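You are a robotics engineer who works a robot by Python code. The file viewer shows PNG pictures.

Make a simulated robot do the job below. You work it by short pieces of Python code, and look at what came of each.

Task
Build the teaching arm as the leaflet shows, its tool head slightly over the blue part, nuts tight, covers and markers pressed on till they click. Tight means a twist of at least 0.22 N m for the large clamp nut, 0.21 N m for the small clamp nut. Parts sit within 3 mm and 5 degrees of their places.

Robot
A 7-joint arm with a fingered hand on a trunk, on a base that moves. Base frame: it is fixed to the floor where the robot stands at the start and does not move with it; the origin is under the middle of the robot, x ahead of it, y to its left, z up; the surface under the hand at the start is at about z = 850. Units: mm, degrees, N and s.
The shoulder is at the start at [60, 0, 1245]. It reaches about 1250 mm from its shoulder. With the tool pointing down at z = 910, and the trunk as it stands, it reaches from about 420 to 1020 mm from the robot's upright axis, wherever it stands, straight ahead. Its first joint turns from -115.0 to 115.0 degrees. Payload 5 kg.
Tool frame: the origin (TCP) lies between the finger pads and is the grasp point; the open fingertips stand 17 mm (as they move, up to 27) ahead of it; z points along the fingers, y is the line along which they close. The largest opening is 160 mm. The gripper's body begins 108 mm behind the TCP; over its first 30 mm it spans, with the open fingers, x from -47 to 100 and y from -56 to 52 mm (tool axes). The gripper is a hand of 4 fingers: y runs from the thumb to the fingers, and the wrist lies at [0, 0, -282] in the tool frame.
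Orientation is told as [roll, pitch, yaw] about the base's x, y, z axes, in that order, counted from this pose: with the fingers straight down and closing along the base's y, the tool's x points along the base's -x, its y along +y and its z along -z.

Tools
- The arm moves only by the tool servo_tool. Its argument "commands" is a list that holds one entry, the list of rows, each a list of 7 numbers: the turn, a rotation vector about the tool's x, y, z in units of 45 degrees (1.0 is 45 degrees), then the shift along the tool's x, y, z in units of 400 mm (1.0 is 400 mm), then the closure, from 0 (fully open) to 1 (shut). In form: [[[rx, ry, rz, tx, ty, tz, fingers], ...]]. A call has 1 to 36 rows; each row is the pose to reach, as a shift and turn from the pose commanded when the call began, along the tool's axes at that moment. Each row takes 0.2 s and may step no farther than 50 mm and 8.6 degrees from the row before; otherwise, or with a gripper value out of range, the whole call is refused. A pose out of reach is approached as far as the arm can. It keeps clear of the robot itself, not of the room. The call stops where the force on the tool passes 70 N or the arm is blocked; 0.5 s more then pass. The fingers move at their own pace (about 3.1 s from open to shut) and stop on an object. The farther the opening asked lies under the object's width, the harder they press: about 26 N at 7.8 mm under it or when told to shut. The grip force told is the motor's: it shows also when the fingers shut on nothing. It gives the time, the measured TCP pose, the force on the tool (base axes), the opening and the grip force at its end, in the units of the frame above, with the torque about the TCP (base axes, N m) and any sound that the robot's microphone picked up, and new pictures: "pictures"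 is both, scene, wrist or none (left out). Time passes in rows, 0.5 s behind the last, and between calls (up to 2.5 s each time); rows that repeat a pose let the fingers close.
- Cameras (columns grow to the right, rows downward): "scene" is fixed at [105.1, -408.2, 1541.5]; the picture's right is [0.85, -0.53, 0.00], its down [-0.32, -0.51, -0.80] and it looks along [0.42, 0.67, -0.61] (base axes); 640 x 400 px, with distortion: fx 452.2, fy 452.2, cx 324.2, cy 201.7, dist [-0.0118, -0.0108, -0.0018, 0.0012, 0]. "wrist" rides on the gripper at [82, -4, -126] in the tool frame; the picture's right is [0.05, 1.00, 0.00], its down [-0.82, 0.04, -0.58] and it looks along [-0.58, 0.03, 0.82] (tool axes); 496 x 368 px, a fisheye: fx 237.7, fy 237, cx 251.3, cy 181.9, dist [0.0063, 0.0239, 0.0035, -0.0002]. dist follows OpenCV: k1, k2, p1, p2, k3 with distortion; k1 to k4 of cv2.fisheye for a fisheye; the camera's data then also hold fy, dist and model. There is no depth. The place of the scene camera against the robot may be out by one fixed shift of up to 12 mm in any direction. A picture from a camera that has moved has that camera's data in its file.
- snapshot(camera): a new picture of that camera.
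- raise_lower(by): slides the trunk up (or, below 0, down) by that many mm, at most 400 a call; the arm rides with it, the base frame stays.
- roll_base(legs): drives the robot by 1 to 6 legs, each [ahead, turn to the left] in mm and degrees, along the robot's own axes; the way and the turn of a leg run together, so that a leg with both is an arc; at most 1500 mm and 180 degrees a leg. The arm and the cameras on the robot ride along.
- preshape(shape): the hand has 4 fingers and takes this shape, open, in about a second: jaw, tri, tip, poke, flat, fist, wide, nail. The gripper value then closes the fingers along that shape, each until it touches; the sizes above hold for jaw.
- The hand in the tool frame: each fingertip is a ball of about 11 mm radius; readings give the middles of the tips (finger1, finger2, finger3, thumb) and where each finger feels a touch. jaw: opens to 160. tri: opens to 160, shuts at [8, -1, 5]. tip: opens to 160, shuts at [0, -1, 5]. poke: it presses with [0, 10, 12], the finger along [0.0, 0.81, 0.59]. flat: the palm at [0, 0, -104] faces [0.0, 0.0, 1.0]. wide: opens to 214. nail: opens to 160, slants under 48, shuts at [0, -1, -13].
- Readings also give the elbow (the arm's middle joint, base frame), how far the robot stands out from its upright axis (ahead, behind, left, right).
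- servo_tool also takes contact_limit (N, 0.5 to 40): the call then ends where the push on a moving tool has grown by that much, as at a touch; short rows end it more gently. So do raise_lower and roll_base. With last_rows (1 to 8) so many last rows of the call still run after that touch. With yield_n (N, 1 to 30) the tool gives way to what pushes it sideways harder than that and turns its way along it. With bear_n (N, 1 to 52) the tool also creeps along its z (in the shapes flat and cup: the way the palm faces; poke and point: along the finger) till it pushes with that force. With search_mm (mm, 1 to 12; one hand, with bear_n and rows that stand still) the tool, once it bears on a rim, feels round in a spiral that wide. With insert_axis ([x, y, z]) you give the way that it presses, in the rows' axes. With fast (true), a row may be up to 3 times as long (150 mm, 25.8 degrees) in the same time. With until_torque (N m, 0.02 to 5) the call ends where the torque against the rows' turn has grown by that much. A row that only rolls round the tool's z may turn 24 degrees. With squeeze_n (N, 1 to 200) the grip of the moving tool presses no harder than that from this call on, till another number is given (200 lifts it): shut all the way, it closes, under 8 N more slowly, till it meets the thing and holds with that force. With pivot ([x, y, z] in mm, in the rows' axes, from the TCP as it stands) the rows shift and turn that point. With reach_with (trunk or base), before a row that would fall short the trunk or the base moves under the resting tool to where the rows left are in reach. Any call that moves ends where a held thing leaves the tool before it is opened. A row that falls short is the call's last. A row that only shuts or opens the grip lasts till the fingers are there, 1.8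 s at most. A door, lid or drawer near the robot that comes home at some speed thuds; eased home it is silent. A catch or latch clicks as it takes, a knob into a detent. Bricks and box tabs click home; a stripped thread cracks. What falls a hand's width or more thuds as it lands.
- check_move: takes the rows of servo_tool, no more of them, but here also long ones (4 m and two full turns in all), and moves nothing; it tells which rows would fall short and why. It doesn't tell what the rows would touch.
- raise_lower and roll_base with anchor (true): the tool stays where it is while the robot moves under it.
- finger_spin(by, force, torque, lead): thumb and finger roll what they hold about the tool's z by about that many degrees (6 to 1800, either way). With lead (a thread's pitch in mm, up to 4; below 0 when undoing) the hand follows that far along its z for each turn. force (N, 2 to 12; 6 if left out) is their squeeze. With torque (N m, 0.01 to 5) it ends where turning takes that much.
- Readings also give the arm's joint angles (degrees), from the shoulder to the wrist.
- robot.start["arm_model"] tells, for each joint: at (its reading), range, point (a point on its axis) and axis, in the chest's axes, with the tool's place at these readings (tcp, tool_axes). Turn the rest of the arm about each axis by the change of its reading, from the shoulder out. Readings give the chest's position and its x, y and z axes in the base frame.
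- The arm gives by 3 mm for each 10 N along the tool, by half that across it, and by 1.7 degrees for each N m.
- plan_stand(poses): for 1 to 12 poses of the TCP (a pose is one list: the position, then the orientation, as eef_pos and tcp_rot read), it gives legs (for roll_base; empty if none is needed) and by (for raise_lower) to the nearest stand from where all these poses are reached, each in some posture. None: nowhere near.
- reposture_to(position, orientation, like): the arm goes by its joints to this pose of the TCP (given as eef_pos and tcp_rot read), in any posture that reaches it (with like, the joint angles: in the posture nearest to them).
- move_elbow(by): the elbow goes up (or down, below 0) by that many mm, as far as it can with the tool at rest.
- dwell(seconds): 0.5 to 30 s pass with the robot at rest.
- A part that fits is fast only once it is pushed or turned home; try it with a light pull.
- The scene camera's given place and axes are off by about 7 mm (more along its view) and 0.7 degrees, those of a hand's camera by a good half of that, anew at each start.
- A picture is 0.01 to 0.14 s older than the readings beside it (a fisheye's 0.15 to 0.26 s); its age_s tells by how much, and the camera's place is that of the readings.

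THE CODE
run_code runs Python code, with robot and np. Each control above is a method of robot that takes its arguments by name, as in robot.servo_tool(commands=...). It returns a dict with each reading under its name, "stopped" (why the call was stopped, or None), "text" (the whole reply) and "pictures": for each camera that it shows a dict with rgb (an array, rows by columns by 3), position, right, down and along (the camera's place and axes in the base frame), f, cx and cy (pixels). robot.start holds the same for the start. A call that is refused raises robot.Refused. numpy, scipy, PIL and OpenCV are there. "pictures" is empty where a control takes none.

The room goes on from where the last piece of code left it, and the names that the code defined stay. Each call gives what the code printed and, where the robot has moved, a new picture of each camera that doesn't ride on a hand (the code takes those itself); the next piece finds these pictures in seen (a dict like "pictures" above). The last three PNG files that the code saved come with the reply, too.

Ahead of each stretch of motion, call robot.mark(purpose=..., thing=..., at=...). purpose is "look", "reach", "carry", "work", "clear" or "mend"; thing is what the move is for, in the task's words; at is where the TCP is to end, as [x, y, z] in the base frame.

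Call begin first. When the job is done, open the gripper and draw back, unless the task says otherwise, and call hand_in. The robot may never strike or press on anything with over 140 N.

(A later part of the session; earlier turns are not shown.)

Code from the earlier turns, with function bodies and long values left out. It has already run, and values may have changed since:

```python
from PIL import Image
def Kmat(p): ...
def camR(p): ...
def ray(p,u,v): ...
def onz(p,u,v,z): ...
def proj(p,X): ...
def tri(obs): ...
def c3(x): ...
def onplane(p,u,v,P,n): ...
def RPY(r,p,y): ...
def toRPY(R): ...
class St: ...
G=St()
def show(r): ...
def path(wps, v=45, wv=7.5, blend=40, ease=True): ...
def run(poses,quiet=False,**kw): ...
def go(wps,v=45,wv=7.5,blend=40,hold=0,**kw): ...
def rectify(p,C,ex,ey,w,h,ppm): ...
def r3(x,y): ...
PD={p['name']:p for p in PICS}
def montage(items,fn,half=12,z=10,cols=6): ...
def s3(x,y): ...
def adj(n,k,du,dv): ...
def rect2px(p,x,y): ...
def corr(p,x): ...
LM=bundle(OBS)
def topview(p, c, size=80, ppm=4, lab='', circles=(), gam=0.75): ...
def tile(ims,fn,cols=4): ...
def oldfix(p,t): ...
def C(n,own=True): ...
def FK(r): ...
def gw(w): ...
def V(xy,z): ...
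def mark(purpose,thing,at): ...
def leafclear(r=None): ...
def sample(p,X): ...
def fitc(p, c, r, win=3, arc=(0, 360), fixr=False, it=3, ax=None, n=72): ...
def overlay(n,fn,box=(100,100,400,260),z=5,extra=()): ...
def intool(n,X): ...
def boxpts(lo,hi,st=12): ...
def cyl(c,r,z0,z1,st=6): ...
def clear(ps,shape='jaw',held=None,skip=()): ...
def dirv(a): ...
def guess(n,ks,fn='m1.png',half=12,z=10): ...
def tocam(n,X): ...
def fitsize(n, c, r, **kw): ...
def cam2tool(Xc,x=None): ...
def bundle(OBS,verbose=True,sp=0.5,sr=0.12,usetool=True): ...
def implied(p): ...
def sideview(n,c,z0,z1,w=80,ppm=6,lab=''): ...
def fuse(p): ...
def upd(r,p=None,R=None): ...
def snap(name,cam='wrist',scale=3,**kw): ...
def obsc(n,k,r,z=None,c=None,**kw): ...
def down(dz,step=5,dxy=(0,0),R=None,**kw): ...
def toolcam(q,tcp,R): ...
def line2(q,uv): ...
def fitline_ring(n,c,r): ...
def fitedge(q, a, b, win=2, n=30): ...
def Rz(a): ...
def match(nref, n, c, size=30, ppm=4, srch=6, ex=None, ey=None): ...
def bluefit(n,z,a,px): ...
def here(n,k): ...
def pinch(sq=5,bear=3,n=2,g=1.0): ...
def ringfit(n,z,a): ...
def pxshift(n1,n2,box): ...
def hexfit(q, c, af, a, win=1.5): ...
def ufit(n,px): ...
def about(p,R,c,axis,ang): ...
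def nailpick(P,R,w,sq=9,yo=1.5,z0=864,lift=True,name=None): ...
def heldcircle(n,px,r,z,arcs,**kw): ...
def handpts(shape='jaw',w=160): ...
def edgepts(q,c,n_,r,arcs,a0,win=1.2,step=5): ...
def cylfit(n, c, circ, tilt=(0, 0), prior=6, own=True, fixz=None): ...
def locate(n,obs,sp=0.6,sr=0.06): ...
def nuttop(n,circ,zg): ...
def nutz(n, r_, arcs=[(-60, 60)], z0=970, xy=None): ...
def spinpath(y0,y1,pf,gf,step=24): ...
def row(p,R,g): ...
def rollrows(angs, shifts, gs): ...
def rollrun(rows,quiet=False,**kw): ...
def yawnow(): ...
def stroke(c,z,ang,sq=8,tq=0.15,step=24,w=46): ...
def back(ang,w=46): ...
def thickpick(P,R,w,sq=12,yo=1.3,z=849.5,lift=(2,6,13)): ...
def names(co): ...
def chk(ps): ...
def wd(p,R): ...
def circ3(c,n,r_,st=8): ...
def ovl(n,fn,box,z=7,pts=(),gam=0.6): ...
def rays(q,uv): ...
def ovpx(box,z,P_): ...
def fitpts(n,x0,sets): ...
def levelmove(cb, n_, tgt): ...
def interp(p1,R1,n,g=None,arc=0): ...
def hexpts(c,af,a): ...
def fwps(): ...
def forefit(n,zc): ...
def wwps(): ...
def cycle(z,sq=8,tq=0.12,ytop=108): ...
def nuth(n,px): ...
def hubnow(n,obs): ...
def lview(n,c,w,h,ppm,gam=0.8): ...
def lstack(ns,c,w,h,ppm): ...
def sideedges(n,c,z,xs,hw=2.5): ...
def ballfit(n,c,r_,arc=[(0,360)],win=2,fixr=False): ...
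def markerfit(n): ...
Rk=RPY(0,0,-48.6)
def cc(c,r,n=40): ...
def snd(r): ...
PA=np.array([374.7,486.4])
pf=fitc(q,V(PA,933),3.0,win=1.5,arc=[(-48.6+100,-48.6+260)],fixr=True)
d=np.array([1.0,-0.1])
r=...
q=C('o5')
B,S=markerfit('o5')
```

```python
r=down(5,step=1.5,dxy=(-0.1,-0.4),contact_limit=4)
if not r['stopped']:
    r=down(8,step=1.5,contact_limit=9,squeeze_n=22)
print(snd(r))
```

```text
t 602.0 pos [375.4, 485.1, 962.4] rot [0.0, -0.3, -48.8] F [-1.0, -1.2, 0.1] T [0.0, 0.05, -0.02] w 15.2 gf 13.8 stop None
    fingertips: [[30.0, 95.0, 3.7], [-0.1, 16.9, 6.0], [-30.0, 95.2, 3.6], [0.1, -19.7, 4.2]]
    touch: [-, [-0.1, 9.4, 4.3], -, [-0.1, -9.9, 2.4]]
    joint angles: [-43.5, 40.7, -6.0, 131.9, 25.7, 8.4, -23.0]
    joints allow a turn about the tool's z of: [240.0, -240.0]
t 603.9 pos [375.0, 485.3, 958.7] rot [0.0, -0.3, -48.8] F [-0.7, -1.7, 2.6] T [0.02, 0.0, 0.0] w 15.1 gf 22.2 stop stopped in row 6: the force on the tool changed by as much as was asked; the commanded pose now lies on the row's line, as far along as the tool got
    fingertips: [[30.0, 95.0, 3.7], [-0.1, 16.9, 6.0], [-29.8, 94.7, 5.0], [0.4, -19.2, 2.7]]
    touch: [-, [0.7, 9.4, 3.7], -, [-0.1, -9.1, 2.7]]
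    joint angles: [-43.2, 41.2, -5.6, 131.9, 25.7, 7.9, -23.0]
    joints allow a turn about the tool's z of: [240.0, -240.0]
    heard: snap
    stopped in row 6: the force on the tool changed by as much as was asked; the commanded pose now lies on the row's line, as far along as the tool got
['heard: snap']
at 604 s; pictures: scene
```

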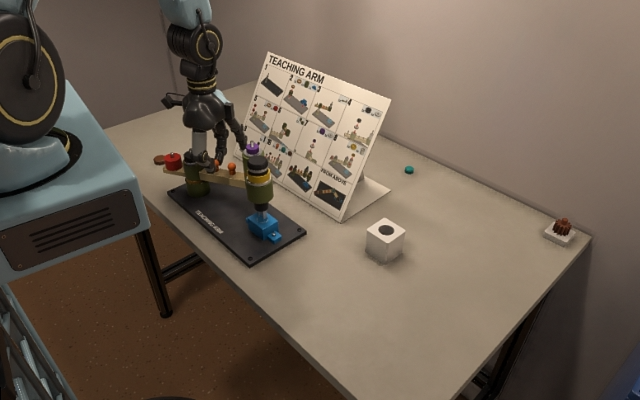

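```python
p0=G.p.copy()
r=run([(p0+[0,0,z],G.R,1.0) for z in (0.6,1.2,1.8,2.4,3.0,3.6)],contact_limit=5)
print(snd(r),G.p,G.mp)
print([k for k in PD.keys()])
```

```text
t 605.4 pos [375.1, 485.4, 958.9] rot [0.0, -0.3, -48.8] F [-0.7, -2.3, -0.4] T [0.0, 0.04, 0.0] w 15.2 gf 22.4 stop stopped in row 5: the force on the tool changed by as much as was asked; the commanded pose now lies on the row's line, as far along as the tool got
    fingertips: [[30.0, 95.0, 3.7], [-0.1, 16.9, 6.0], [-29.8, 94.7, 5.0], [0.4, -19.2, 2.7]]
    touch: [-, [-0.2, 9.5, 3.4], -, [-0.4, -9.8, 2.9]]
    joint angles: [-43.2, 41.1, -5.6, 131.9, 25.6, 7.9, -23.0]
    joints allow a turn about the tool's z of: [240.0, -240.0]
    stopped in row 5: the force on the tool changed by as much as was asked; the commanded pose now lies on the row's line, as far along as the tool got
[] [374.82 485.39 959.8 ] [374.82 485.39 959.8 ]
['W0', 'L1', 'L2', 'B1', 'S1', 'B2', 'sl1', 'sl2', 'p1', 'p2', 'p2s', 'p3', 's5', 'b1', 'b2', 'b3', 's6', 'b4', 'r1', 'r2', 'r3', 'r4', 'r5', 'r6', 'r7', 'r8', 'r9', 'r10', 'r11', 'r12', 'r13', 'r14', 'r15', 'r16', 'r17', 'r18', 'r19', 'u1', 'u2', 'u3', 'u4', 'u5', 'u6', 'w1', 'w2', 'w3', 'w4', 'n1', 'n2', 'n3', 'n4', 'n5', 'n6', 'n7', 'n8', 'n9', 'n10', 'n11', 'n12', 'n13', 'd1', 'd2', 'e0', 'e0s', 'e1', 'e2', 'e3', 'e4', 'e5', 'e6', 'e7', 'e8', 'e9', 'e10', 'e11', 'f1', 'f2', 'f3', 'f4', 'f5', 'f6', 'g1', 'g2', 'g3', 'g4', 'g4s', 'h0', 'h1', 'h2', 'h3', 'h4', 'i1', 'i2', 'i3', 'i4', 'i5', 'i6', 'i7', 'i8', 'i9', 'i10', 'i11', 'i12', 'j0', 'j1', 'j2', 'j3', 'j3s', 'j4', 'j4s', 'j5', 'j5s', 'j6', 'j7', 'j8', 'k1', 'k2', 'k3', 'k3s', 'k4', 'k5', 'k5s', 'l1', 'l2', 'l3', 'l3s', 'l4', 'l4s', 'l5', 'm1', 'm2', 'm3', 'm4', 'm5', 'm6', 'm7', 'o1', 'o2', 'o3', 'o4', 'o5']
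at 605 s; pictures: scene
```

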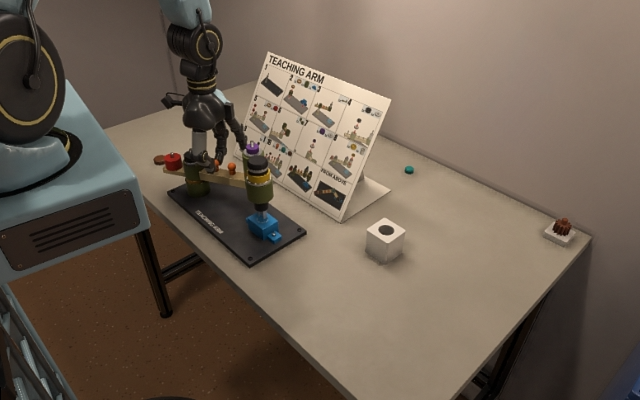

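```python
TLp=np.array([624,693,1120.]);TRp=np.array([715,283,1120.]);BLp=np.array([478,660,851.])
ex=(TRp-TLp); ey=(BLp-TLp)
def rect(n,u0,u1,v0,v1,W=1100):
    q=C(n); H_=int(W*(v1-v0)*np.linalg.norm(ey)/((u1-u0)*np.linalg.norm(ex)))
    uu,vv=np.meshgrid(np.linspace(u0,u1,W),np.linspace(v0,v1,H_)); X=TLp+uu[...,None]*ex+vv[...,None]*ey
    uv=proj(q,X.reshape(-1,3)).reshape(H_,W,2).astype(np.float32)
    import cv2
    return cv2.remap(PD[n]['rgb'],uv[...,0],uv[...,1],cv2.INTER_CUBIC)
for n in PD:
    try:
        q=C(n); c=TLp+0.4*ex+0.85*ey; uv=proj(q,c)[0]; d=c-q['position']; nn=np.cross(ex,ey); nn/=np.linalg.norm(nn)
        cs=abs(d@nn)/np.linalg.norm(d)
        if 40<uv[0]<456 and 40<uv[1]<330 and np.linalg.norm(d)<300 and cs>0.75: print(n,uv.round(),round(np.linalg.norm(d)),round(cs,2))
    except Exception as e: pass
Image.fromarray(rect('L1',0,1,0,1,1300)).save('a.png'); Image.fromarray(rect('L2',0.2,1,0.62,1,1400)).save('b.png')
```

```text
L2 [185.  76.] 249 0.86
u3 [353. 191.] 299 0.91
u4 [362. 205.] 280 0.93
u5 [360. 200.] 283 0.93
u6 [368. 218.] 263 0.94
n7 [436. 139.] 296 0.79
n9 [436. 133.] 294 0.79
n10 [435. 125.] 293 0.8
n11 [434. 129.] 294 0.79
f4 [343. 172.] 293 0.92
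f5 [344. 174.] 291 0.92
f6 [353. 199.] 263 0.94
h4 [341. 169.] 299 0.92
m5 [363. 177.] 281 0.93
m6 [368. 183.] 273 0.94
m7 [369. 185.] 270 0.94
o5 [355. 210.] 299 0.92
at 605 s; pictures: a.png, b.png
```

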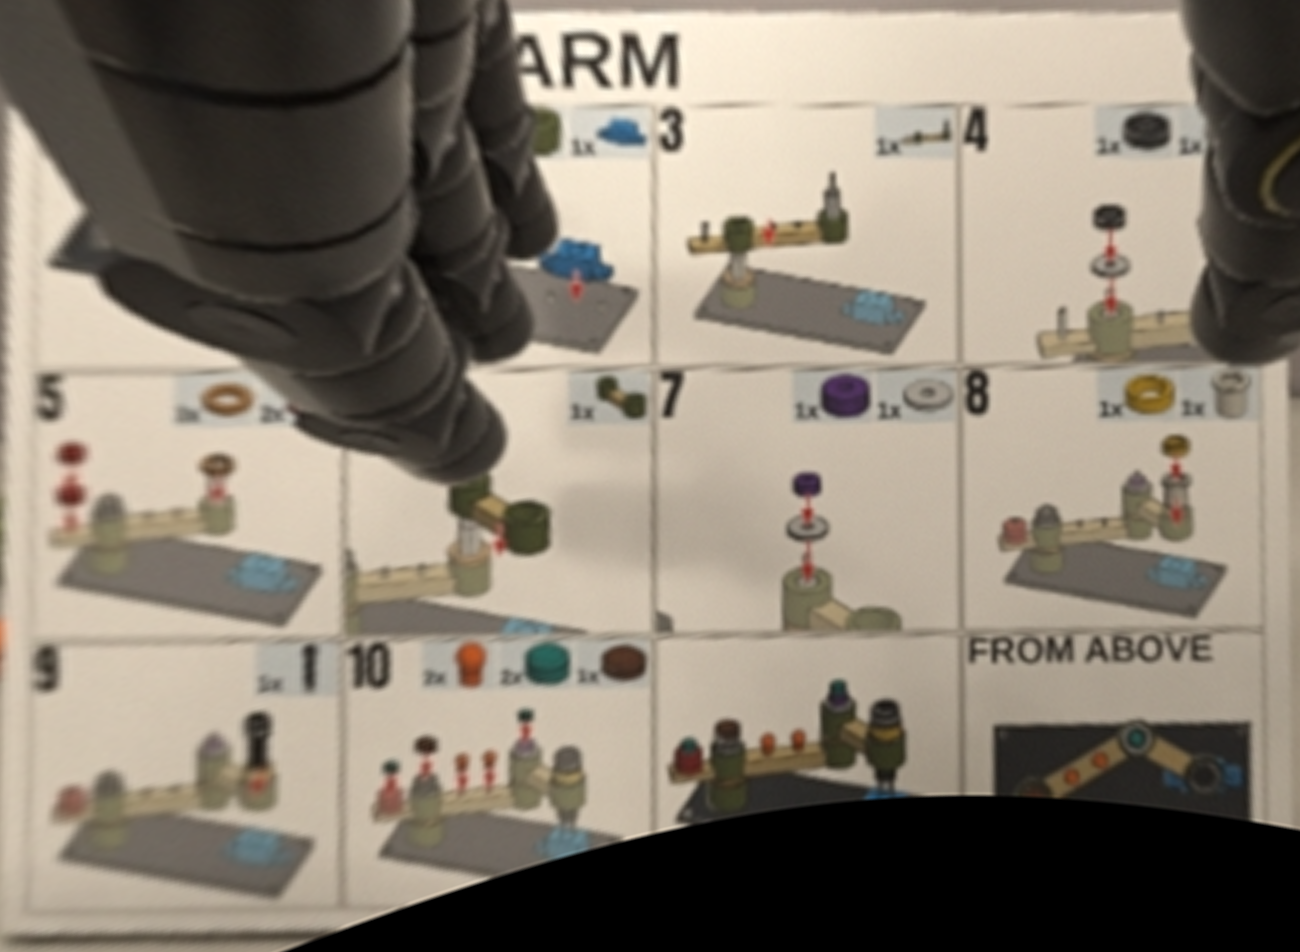

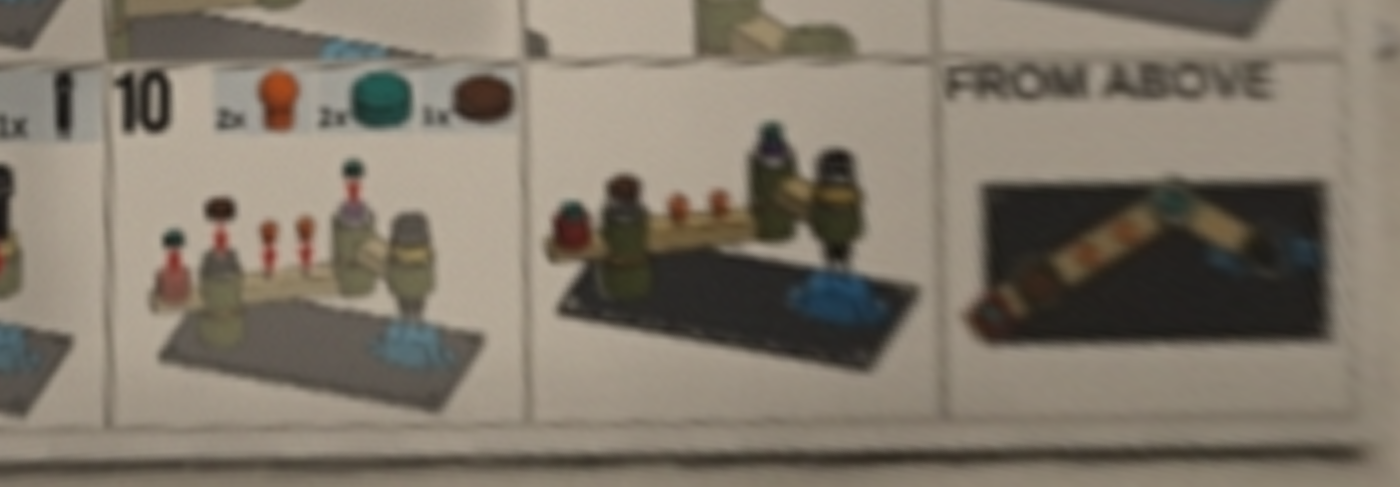

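```python
p0=G.p.copy()
BR=np.array([296.5,734.]); H=V(BR,915)+Rk@np.array([0,1.5,0])
mark('clear','second orange marker',p0+[0,0,35])
rel=[(p0,Rk,gw(26)),(p0,Rk,gw(34)),(p0+[0,0,4],Rk,gw(34)),(p0+[0,0,15],Rk,gw(34))]
r=run(rel,quiet=True)
mark('reach','brown cover',V(BR,850))
wps=[(p0+[0,0,70],Rk,gw(40)),(V((355,600),1040),Rk,gw(60)),(V(H,985),Rk,gw(90)),(H,Rk,gw(110))]
ps=path(wps,v=45,blend=45); print(len(ps),clear(ps,'tip'),[round(wd(p,R)) for p,R,g in ps])
r=run(ps,quiet=True)
r=robot.preshape(shape='nail'); upd(r); G.g=0; show(r)
snap('q1')
```

```text
10 {'leaflet': 79, 'post': 12, 'link': 49, 'epost': 38, 'brown': 50, 'plate': 105, 'reds': 52, 'fore': 78, 'foot': 113} [466, 475, 501, 528, 553, 578, 604, 627, 634, 637]
t 610.9 pos [298.1, 736.2, 914.4] rot [0.2, -0.1, -48.5] F [0.4, 0.6, -0.6] T [-0.01, -0.04, 0.0] w 160.0 gf 0.1 stop None
    fingertips: [[30.2, 124.4, -14.9], [0.6, 90.9, 7.3], [-29.6, 124.0, -13.8], [0.0, -92.8, 4.4]]
    joint angles: [-69.6, 53.1, -11.6, 107.8, 25.8, 21.4, 1.5]
at 611 s; pictures: scene, q1.png
```

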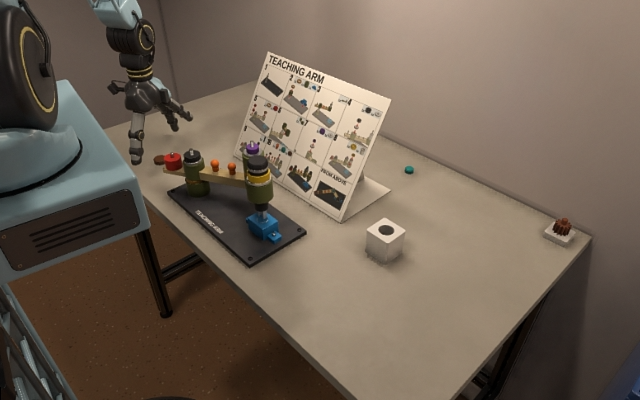

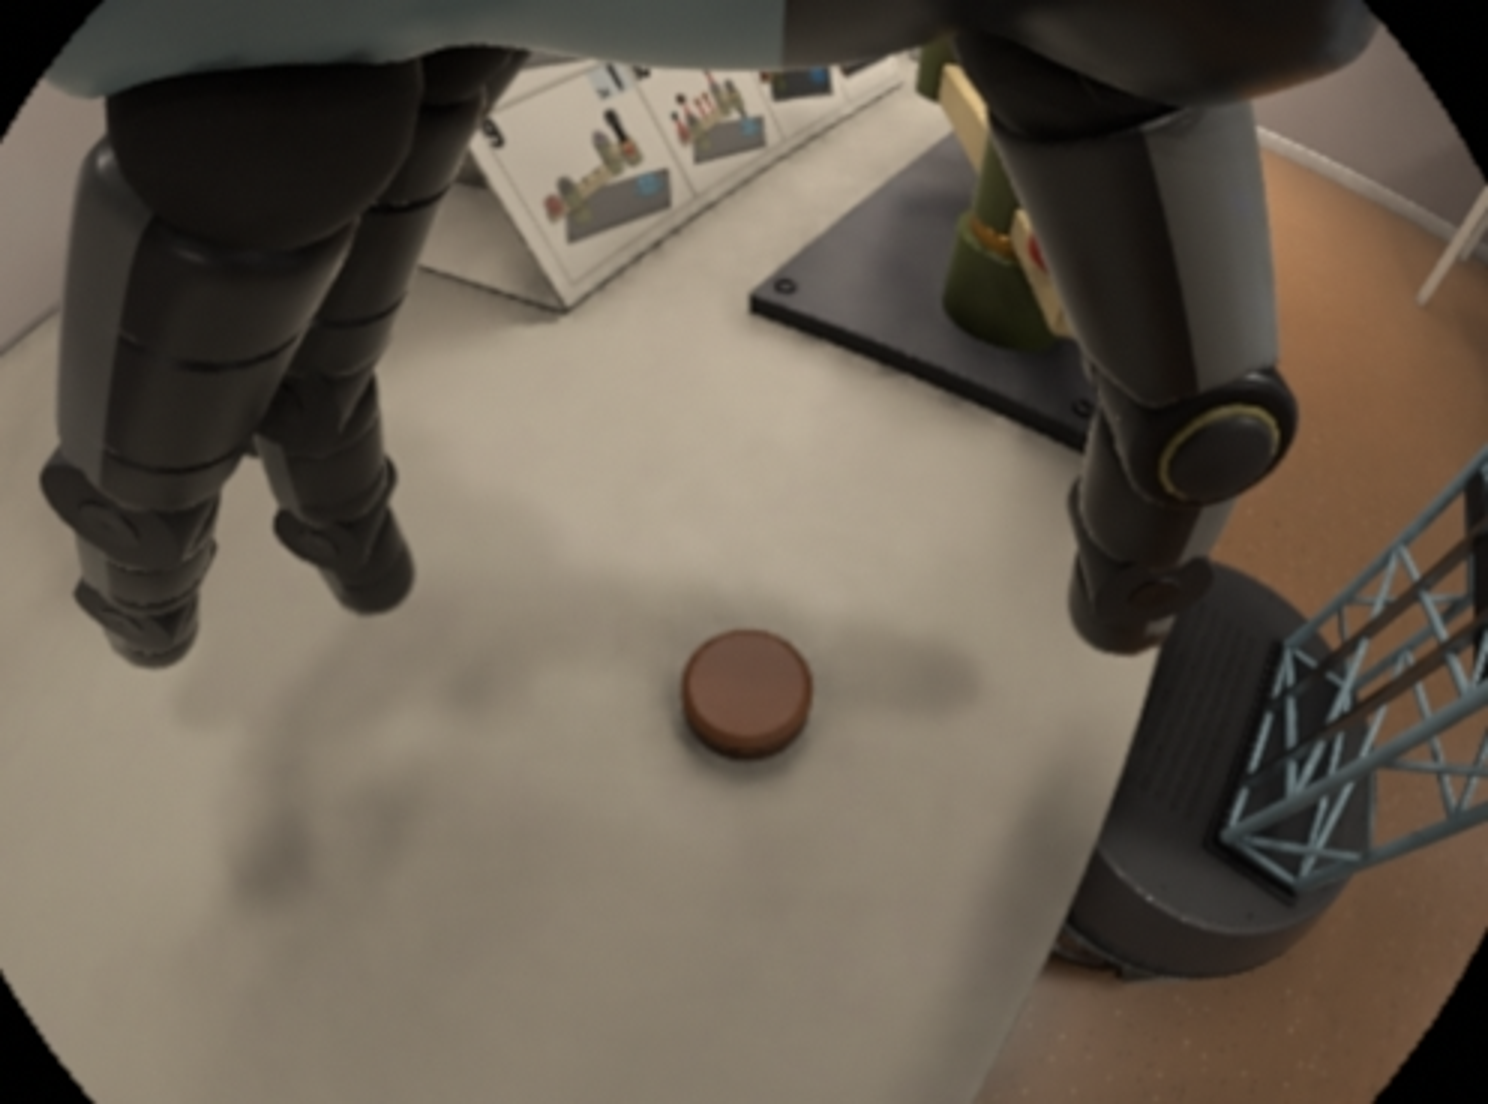

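```python
q=hubnow('q1',{'sc2':(785,286),'sc1':(1082,407)})
a_=-48.6
fb=fitc(q,V(BR,851),17.5,win=3,arc=[(a_+105,a_+255)]); print('bottom',fb)
for z in (862,863,864,865,866):
    print(z,fitc(q,V(BR,z),18,win=3,arc=[(a_-85,a_+85)]),fitc(q,V(BR,z),16,win=1.2,arc=[(a_+110,a_+250)]))
ovl('q1','a.png',(212,100,282,170),z=13,pts=[cc(fb[0],fb[1])],gam=0.5)
```

```text
DP [-0.2  -0.05 -0.28 -0.   -0.01  0.01] {'sc2': np.float64(0.2), 'sc1': np.float64(0.3)}
bottom (array([297.12, 734.69, 851.  ]), 18.27, 0.09)
862 (array([296.62, 735.16, 862.  ]), 17.79, 0.03) (array([297.48, 734.46, 862.  ]), 15.58, 0.08)
863 (array([296.34, 735.5 , 863.  ]), 17.67, 0.08) (array([297.18, 734.77, 863.  ]), 15.52, 0.08)
864 (array([296.  , 735.89, 864.  ]), 17.6, 0.08) (array([296.82, 735.13, 864.  ]), 15.39, 0.08)
865 (array([295.69, 736.22, 865.  ]), 17.49, 0.08) (array([296.52, 735.49, 865.  ]), 15.32, 0.08)
866 (array([295.35, 736.6 , 866.  ]), 17.42, 0.05) (array([296.22, 735.83, 866.  ]), 15.24, 0.08)
at 611 s; pictures: a.png
```

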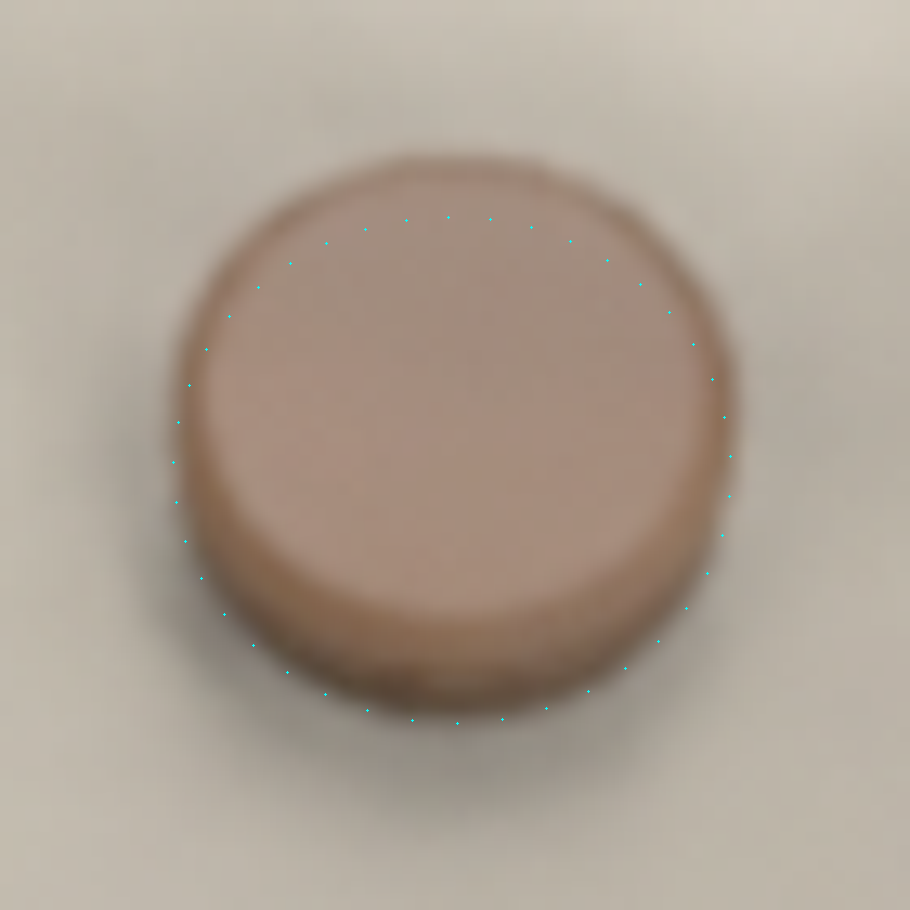

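```python
BR=np.array([297.2,734.55]); w=45
T=V(BR,872)+Rk@np.array([0,1.5,0]); p0=G.p.copy(); n=11
run([(p0+(T-p0)*t,Rk,gw(w)) for t in (0.5-0.5*np.cos(np.pi*np.linspace(0,1,n+1)[1:]))]+[(T,Rk,gw(w))]*2)
snap('q2'); q=C('q2')
a_=-48.6
f1=fitc(q,V(BR,863),15.5,win=1.5,arc=[(a_+110,a_+250)],fixr=True); f2=fitc(q,V(BR,860.5),17.9,win=2,arc=[(a_-50,a_+50)],fixr=True);f3=fitc(q,V(BR,851),17.9,win=2,arc=[(a_+120,a_+240)],fixr=True)
print(f1,f2,f3,intool('q2',f1[0]),intool('q2',f3[0]))
```

```text
t 614.0 pos [299.9, 735.3, 873.3] rot [0.2, -0.1, -48.5] F [-0.9, 0.7, 0.5] T [0.03, 0.01, 0.03] w 42.3 gf 0.0 stop None
    mean force: [0.03, -0.02, 0.21]
    fingertips: [[30.2, 120.0, -10.6], [0.5, 31.2, -12.0], [-29.4, 122.9, -13.3], [0.3, -35.8, -14.1]]
    joint angles: [-68.6, 57.3, -10.3, 106.2, 27.8, 18.7, -0.5]
    joints allow a turn about the tool's z of: [200.0, -250.0]
(array([297.89, 734.81, 863.  ]), 15.5, 0.08) (array([298.19, 734.43, 860.5 ]), 17.9, 0.08) (array([297.39, 735.2 , 851.  ]), 17.9, 0.09) [ 0.6  -0.88 10.82] [ 1.23 -1.05 22.82]
at 614 s; pictures: scene, q2.png
```

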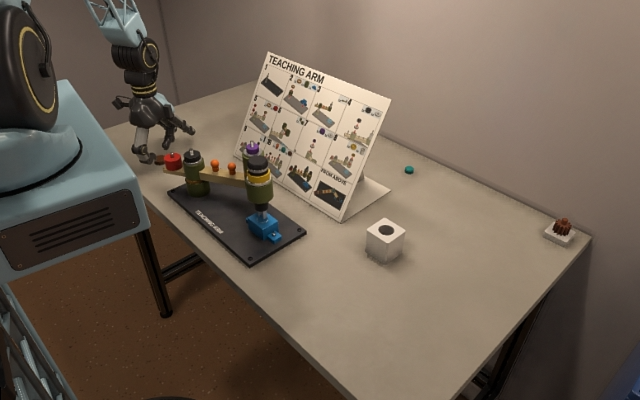

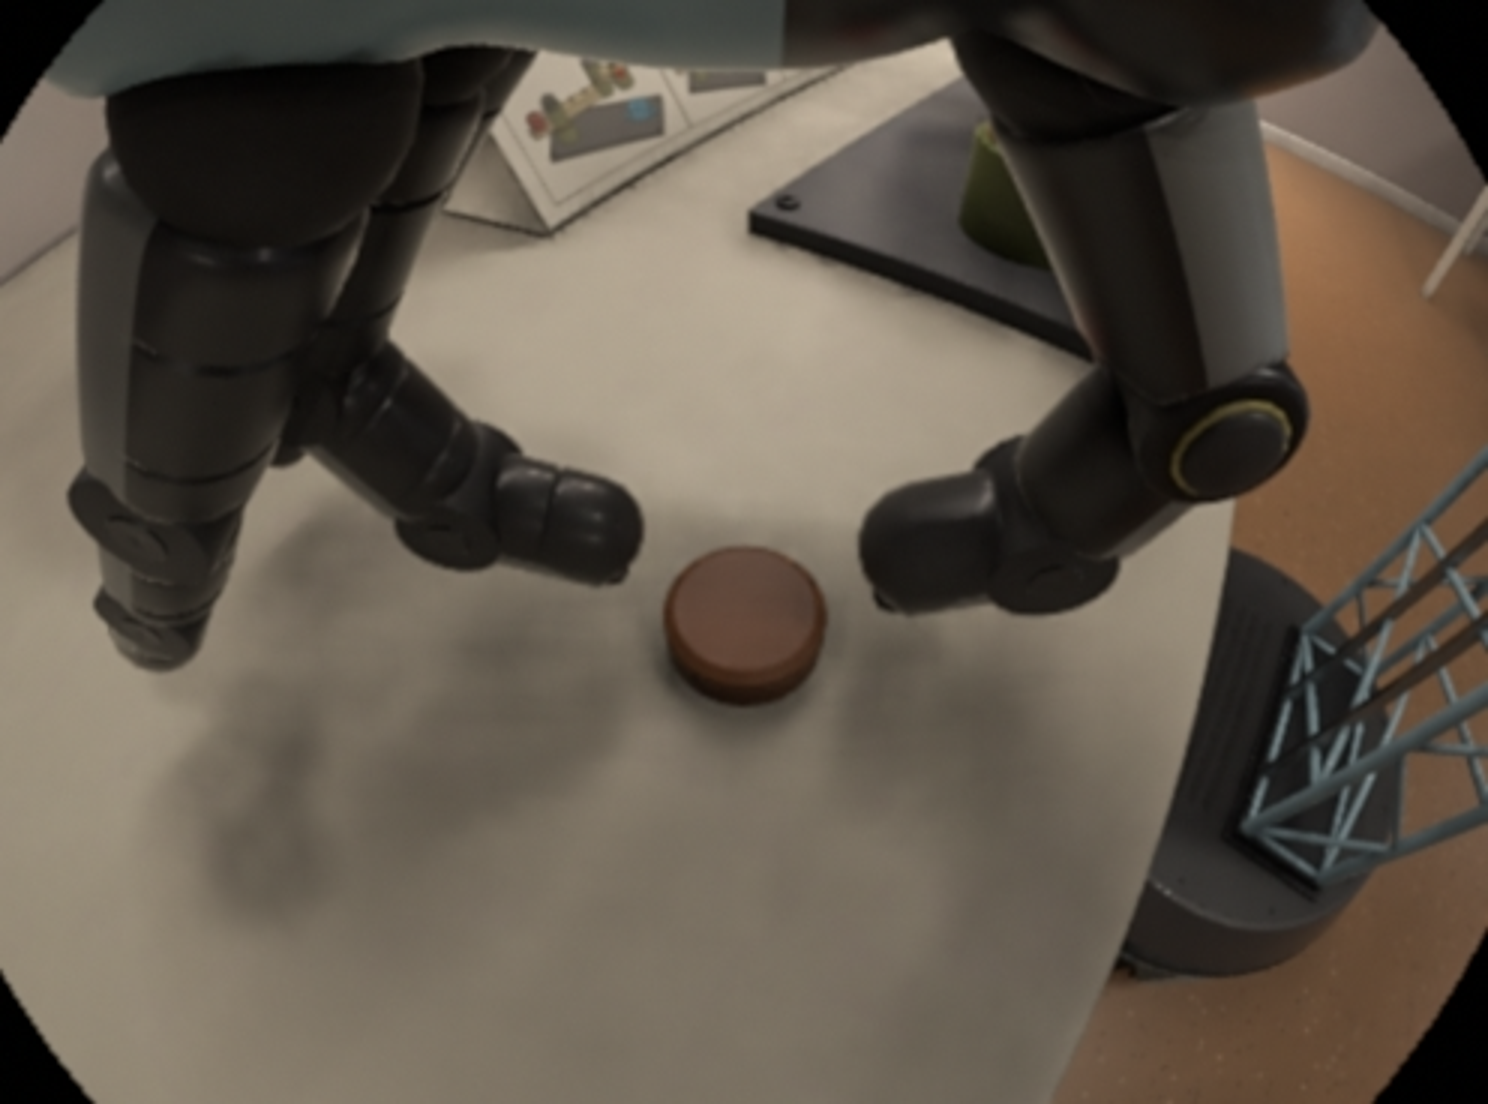

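```python
d=(G.R@np.array([0.5,0.2,0]))[:2]
r=down(G.p[2]-858,step=5,dxy=d,R=Rk,quiet=True)
r=down(G.p[2]-847,step=2.2,R=Rk,contact_limit=3); print('touch',G.mp,r['stopped'] is not None)
r=pinch(10,3,n=5)
snap('q3')
```

```text
t 617.0 pos [299.3, 735.7, 849.5] rot [0.2, 0.1, -48.5] F [0.4, 0.6, 1.3] T [0.03, -0.02, 0.0] w 43.2 gf 0.1 stop stopped in row 5: the force on the tool changed by as much as was asked; the commanded pose now lies on the row's line, as far along as the tool got
    fingertips: [[30.9, 124.6, -15.6], [0.9, 32.6, -11.9], [-29.4, 122.9, -13.3], [0.3, -35.8, -14.1]]
    touch: [-, [0.4, 27.6, -1.6], -, -]
    joint angles: [-67.9, 59.8, -9.4, 104.9, 27.9, 17.3, -0.5]
    joints allow a turn about the tool's z of: [200.0, -250.0]
    stopped in row 5: the force on the tool changed by as much as was asked; the commanded pose now lies on the row's line, as far along as the tool got
touch [299.12 735.51 849.73] True
t 618.8 pos [300.8, 736.8, 850.7] rot [1.2, 0.3, -48.5] F [3.5, 2.6, 5.5] T [0.43, -0.53, 0.06] w 30.5 gf 9.6 stop None
    mean force: [1.98, 1.88, 4.53]
    fingertips: [[29.9, 112.9, -6.1], [0.0, 25.3, -12.0], [-30.1, 113.6, -6.4], [0.0, -27.5, -14.0]]
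    touch: [[29.8, 113.1, 3.4], [1.7, 17.4, -12.2], [-30.3, 114.7, 2.4], [-1.4, -18.1, -12.5]]
    joint angles: [-67.6, 59.5, -9.0, 105.5, 28.0, 15.8, -0.8]
    joints allow a turn about the tool's z of: [200.0, -250.0]
at 619 s; pictures: scene, q3.png
```

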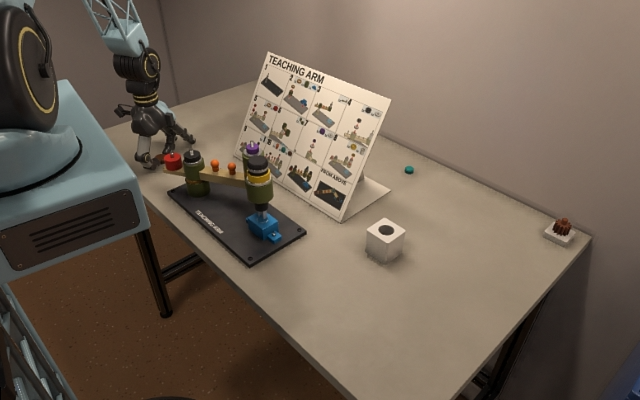

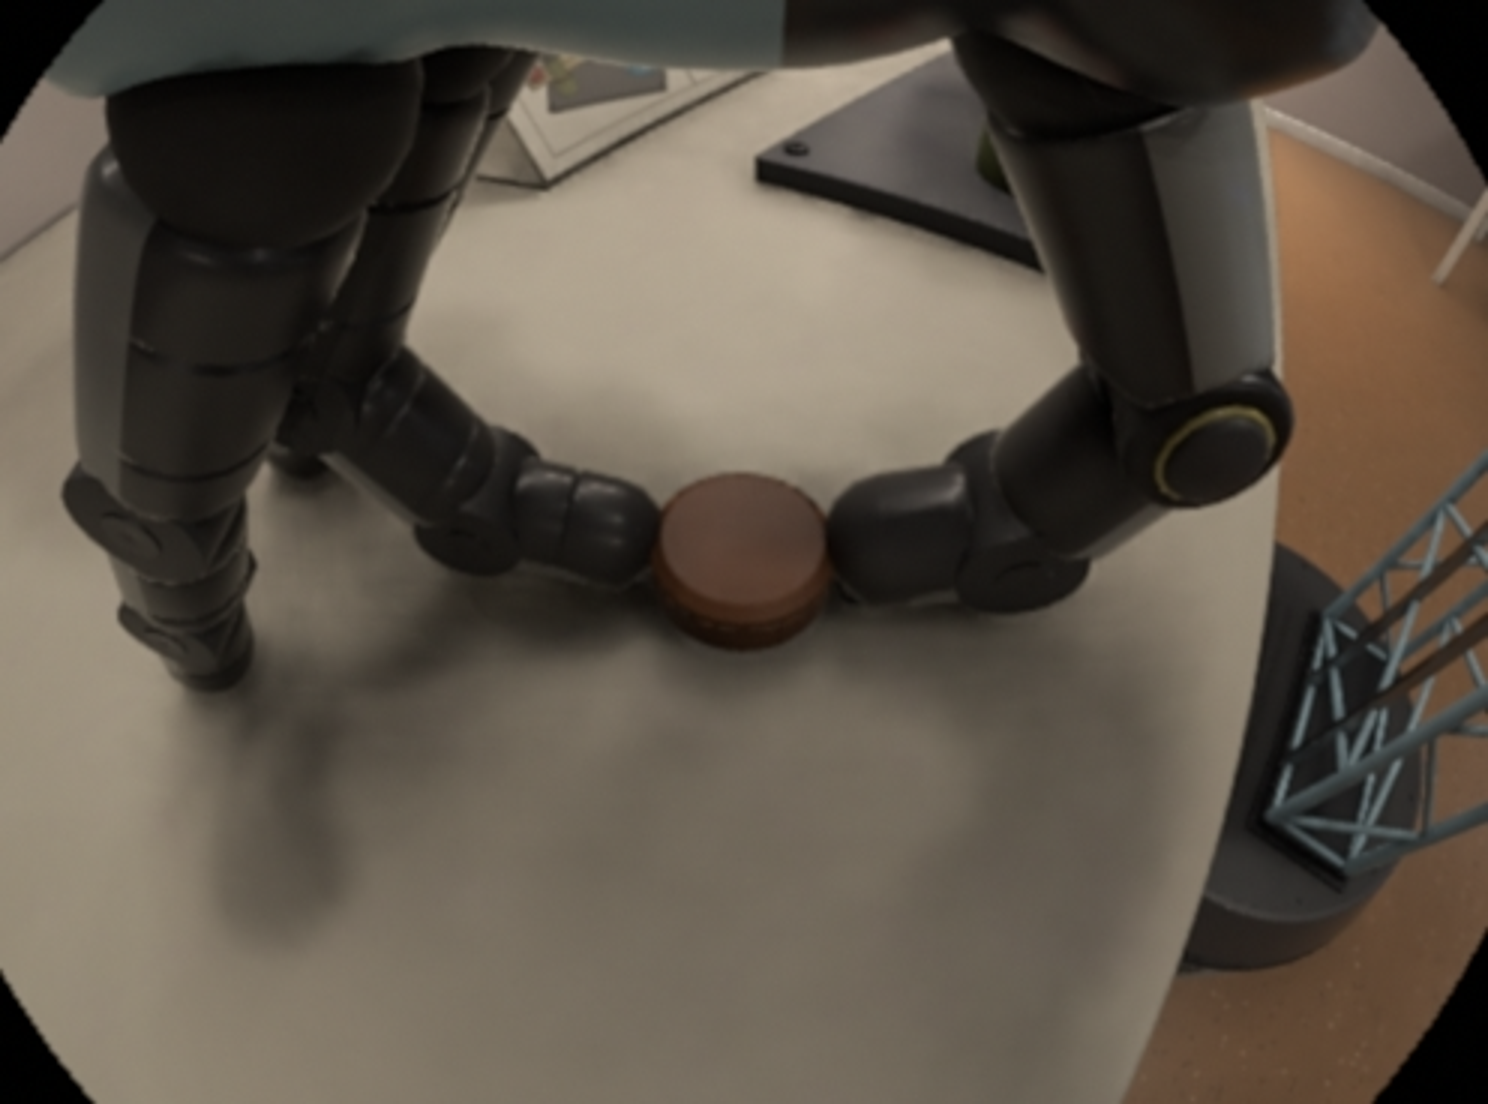

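```python
q=C('q3'); a_=-48.6
f1=fitc(q,V(BR,864),15.5,win=2,arc=[(a_+110,a_+250)],fixr=True); f3=fitc(q,V(BR,851),17.9,win=2,arc=[(a_+120,a_+240)],fixr=True)
print(f1,f3,intool('q3',f1[0]),intool('q3',f3[0])); DZB=q['position'][2]-851
mark('carry','brown cover',V(LM['post'],975))
p0=G.p.copy(); p0[:2]=V(BR,0)[:2]+(Rk@np.array([0,1.0,0]))[:2]*0+ (G.p[:2]-BR)
r=run([(p0+[0,0,z],G.R,1.0) for z in (0.5,1,1.6,2.4,3.4,4.6,6.5,9,13,18,18,18)])
snap('q4')
```

```text
(array([296.83, 737.17, 864.  ]), 15.5, 0.44) (array([300.4 , 736.21, 851.  ]), 17.9, 0.09) [  2.7   -1.92 -13.26] [-0.42 -0.18 -0.23]
t 621.7 pos [297.4, 735.5, 865.3] rot [0.0, 0.2, -48.6] F [0.2, -0.2, -0.2] T [0.03, -0.02, 0.01] w 30.5 gf 10.1 stop None
    mean force: [-0.02, 0.06, -0.22]
    fingertips: [[29.5, 93.7, 4.5], [0.0, 25.3, -12.0], [-30.2, 96.7, 2.4], [0.0, -27.5, -14.0]]
    touch: [-, [0.9, 17.3, -12.2], -, [-0.7, -18.3, -12.6]]
    joint angles: [-68.0, 58.0, -9.6, 105.8, 27.5, 18.4, -0.3]
    joints allow a turn about the tool's z of: [200.0, -250.0]
at 622 s; pictures: scene, q4.png
```

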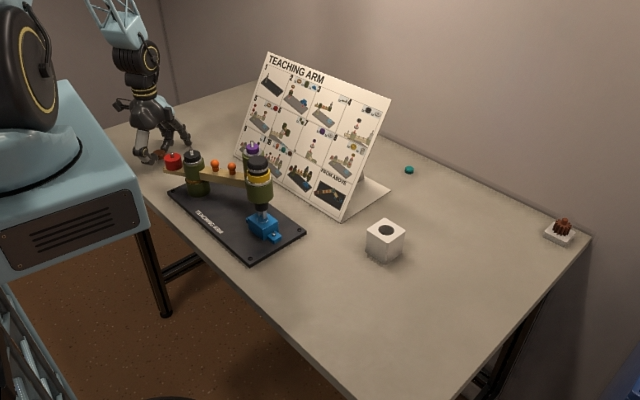

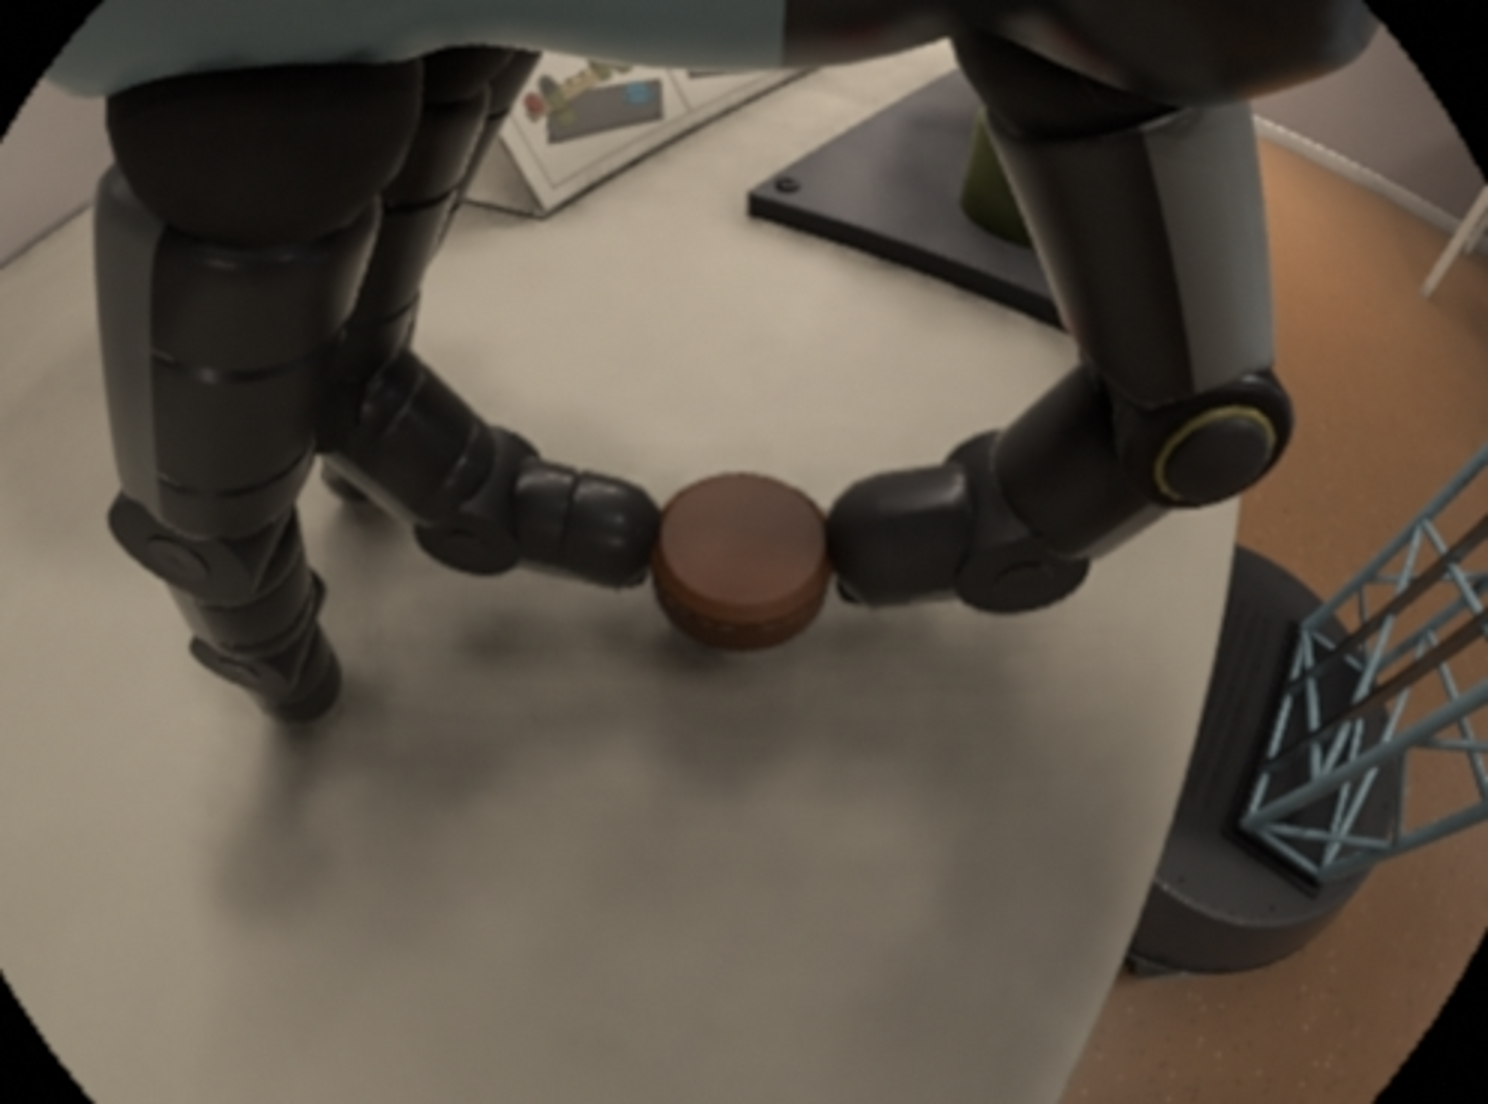

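```python
Rb=RPY(1.0,0.2,-48.6) if 'RPY' in globals() else Rk
print(toRPY(Rb))
H=V(LM['post'],993)-Rb@np.array([-0.4,-0.2,-0.2]); print(H)
p0=G.p.copy()
wps=[(p0+[3,-10,85],Rb,1.0),(V((322,610),1015),Rb,1.0),(V(H,1012),Rb,1.0),(H,Rb,1.0)]
ps=path(wps,v=36,blend=45); print(len(ps),clear(ps,'nail'))
print(np.round([p for p,_,_ in ps]))
```

```text
[  1.    0.2 -48.6]
[336.13 530.31 992.8 ]
10 {'leaflet': 91, 'post': 7, 'link': 42, 'epost': 101, 'or1': 120, 'brown': 19, 'plate': 103, 'reds': 43}
[[ 298.  733.  885.]
 [ 300.  729.  920.]
 [ 303.  713.  951.]
 [ 308.  686.  973.]
 [ 314.  655.  990.]
 [ 319.  624. 1005.]
 [ 325.  590. 1013.]
 [ 332.  556. 1013.]
 [ 336.  530. 1003.]
 [ 336.  530.  993.]]
at 622 s; pictures: none, as the robot has not moved
```

```python
r=run(ps+[ps[-1]]*3)
snap('q5')
```

```text
t 624.4 pos [336.9, 528.9, 993.3] rot [1.1, 0.1, -48.5] F [-1.2, -0.4, -0.4] T [0.03, 0.02, 0.01] w 30.4 gf 9.7 stop None
    mean force: [-0.11, -0.39, -0.34]
    fingertips: [[30.3, 94.3, 3.8], [0.0, 25.3, -12.0], [-29.7, 94.4, 4.0], [0.0, -27.5, -14.0]]
    touch: [-, [-0.2, 16.9, -12.1], -, [-1.3, -17.7, -10.8]]
    joint angles: [-51.5, 36.8, -7.2, 132.6, 22.9, 10.7, -13.6]
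    joints allow a turn about the tool's z of: [230.0, -250.0]
at 624 s; pictures: scene, q5.png
```

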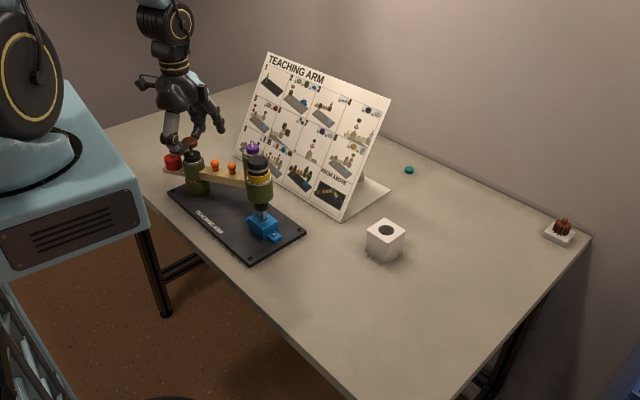

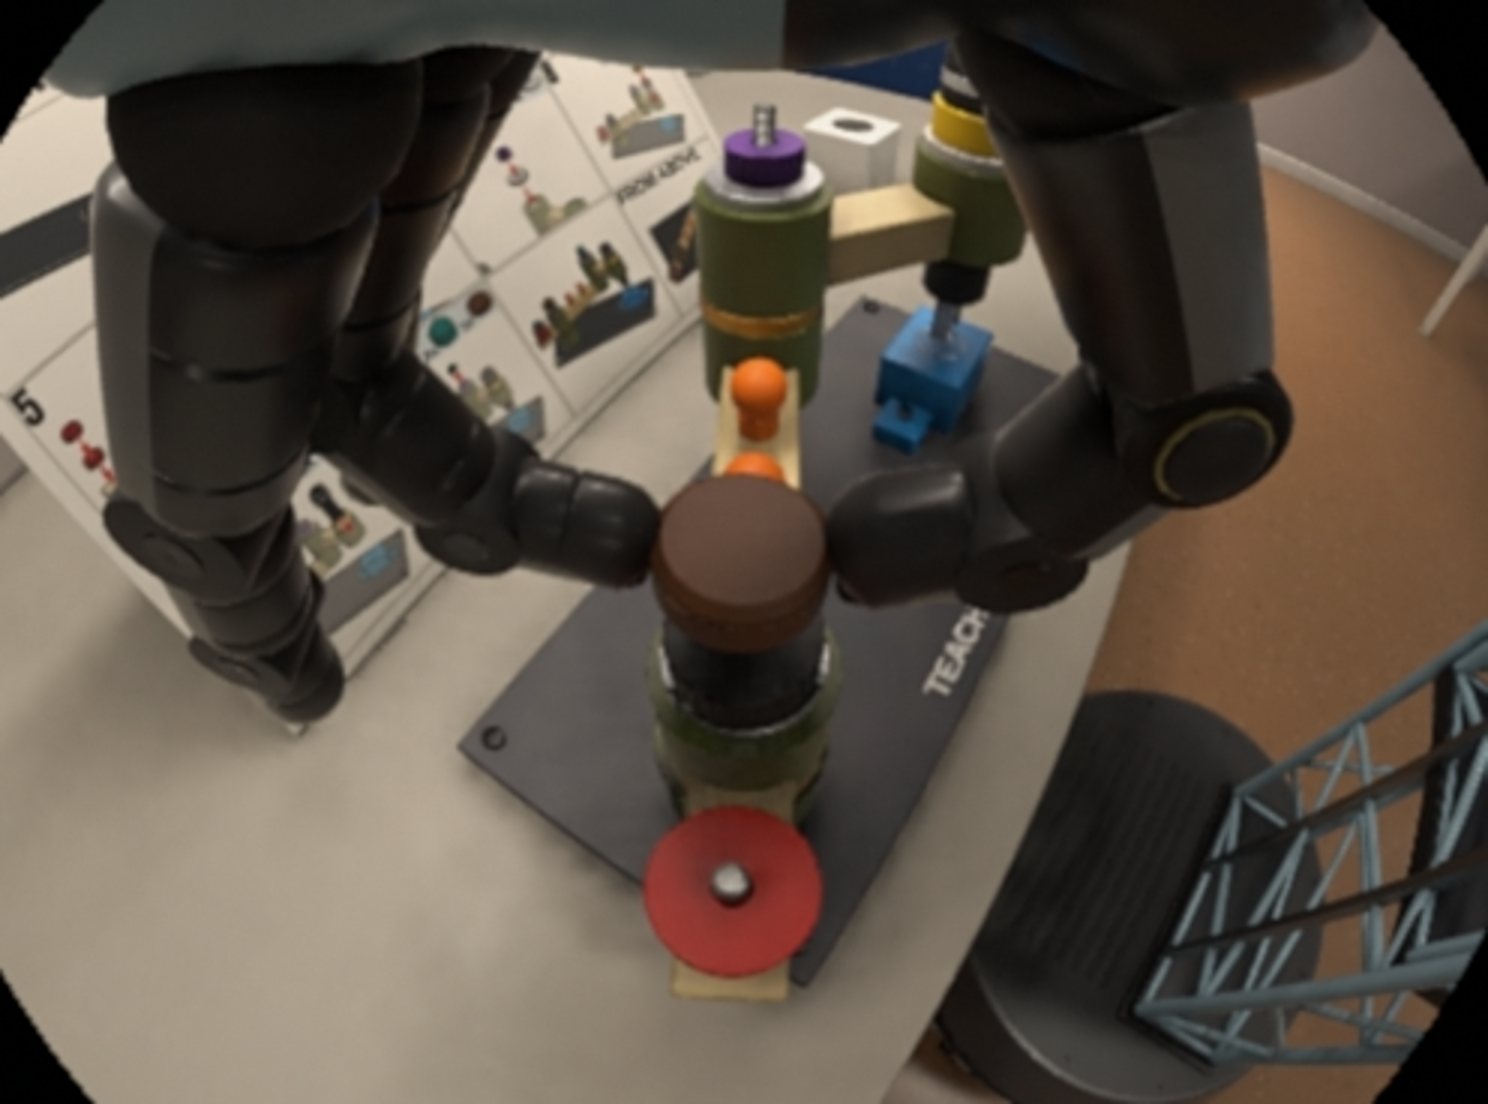

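```python
q=hubnow('q5',{'sc2':(494,738),'tailpin':(730,879),'estud':(764,108),'sc3':(871,305)})
a_=-48.6; zb=q['position'][2]-DZB; c0=V(G.p,zb); print(zb)
fb=fitc(q,c0,17.9,win=2,arc=[(a_+115,a_+245)],fixr=True); print('bottom',fb,intool('q5',fb[0]))
for h in (12,13,14,15,16):
    print(h,fitc(q,c0+[0,0,h],15.8,win=2,arc=[(a_+100,a_+260)]),fitc(q,c0+[0,0,h],15.8,win=2,arc=[(a_-60,a_+60)],fixr=True))
ovl('q5','a.png',(200,105,300,220),z=9,pts=[cc(fb[0],17.9),cc(V(LM['post'],971.6),19.5),cc(V(LM['post'],959.6),19.5),cc(LM['post'],5)],gam=0.45)
```

```text
DP [ 0.86 -0.12  0.52  0.05  0.03  0.05] {'sc2': np.float64(0.3), 'tailpin': np.float64(0.4), 'estud': np.float64(0.6), 'sc3': np.float64(0.6)}
993.568268573924
bottom (array([337.58, 529.7 , 993.57]), 17.9, 0.08) [-0.29  0.97  0.52]
12 (array([ 338.44,  528.16, 1005.57]), 16.04, 0.01) (array([ 339.78,  528.63, 1005.57]), 15.8, 0.23)
13 (array([ 337.91,  528.7 , 1006.57]), 15.9, 0.01) (array([ 339.13,  529.33, 1006.57]), 15.8, 0.23)
14 (array([ 337.36,  529.24, 1007.57]), 15.75, 0.01) (array([ 338.45,  529.94, 1007.57]), 15.8, 0.22)
15 (array([ 336.85,  529.79, 1008.57]), 15.61, 0.01) (array([ 337.77,  530.54, 1008.57]), 15.8, 0.24)
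16 (array([ 336.31,  530.33, 1009.57]), 15.46, 0.01) (array([ 337.11,  531.19, 1009.57]), 15.8, 0.17)
at 624 s; pictures: a.png
```

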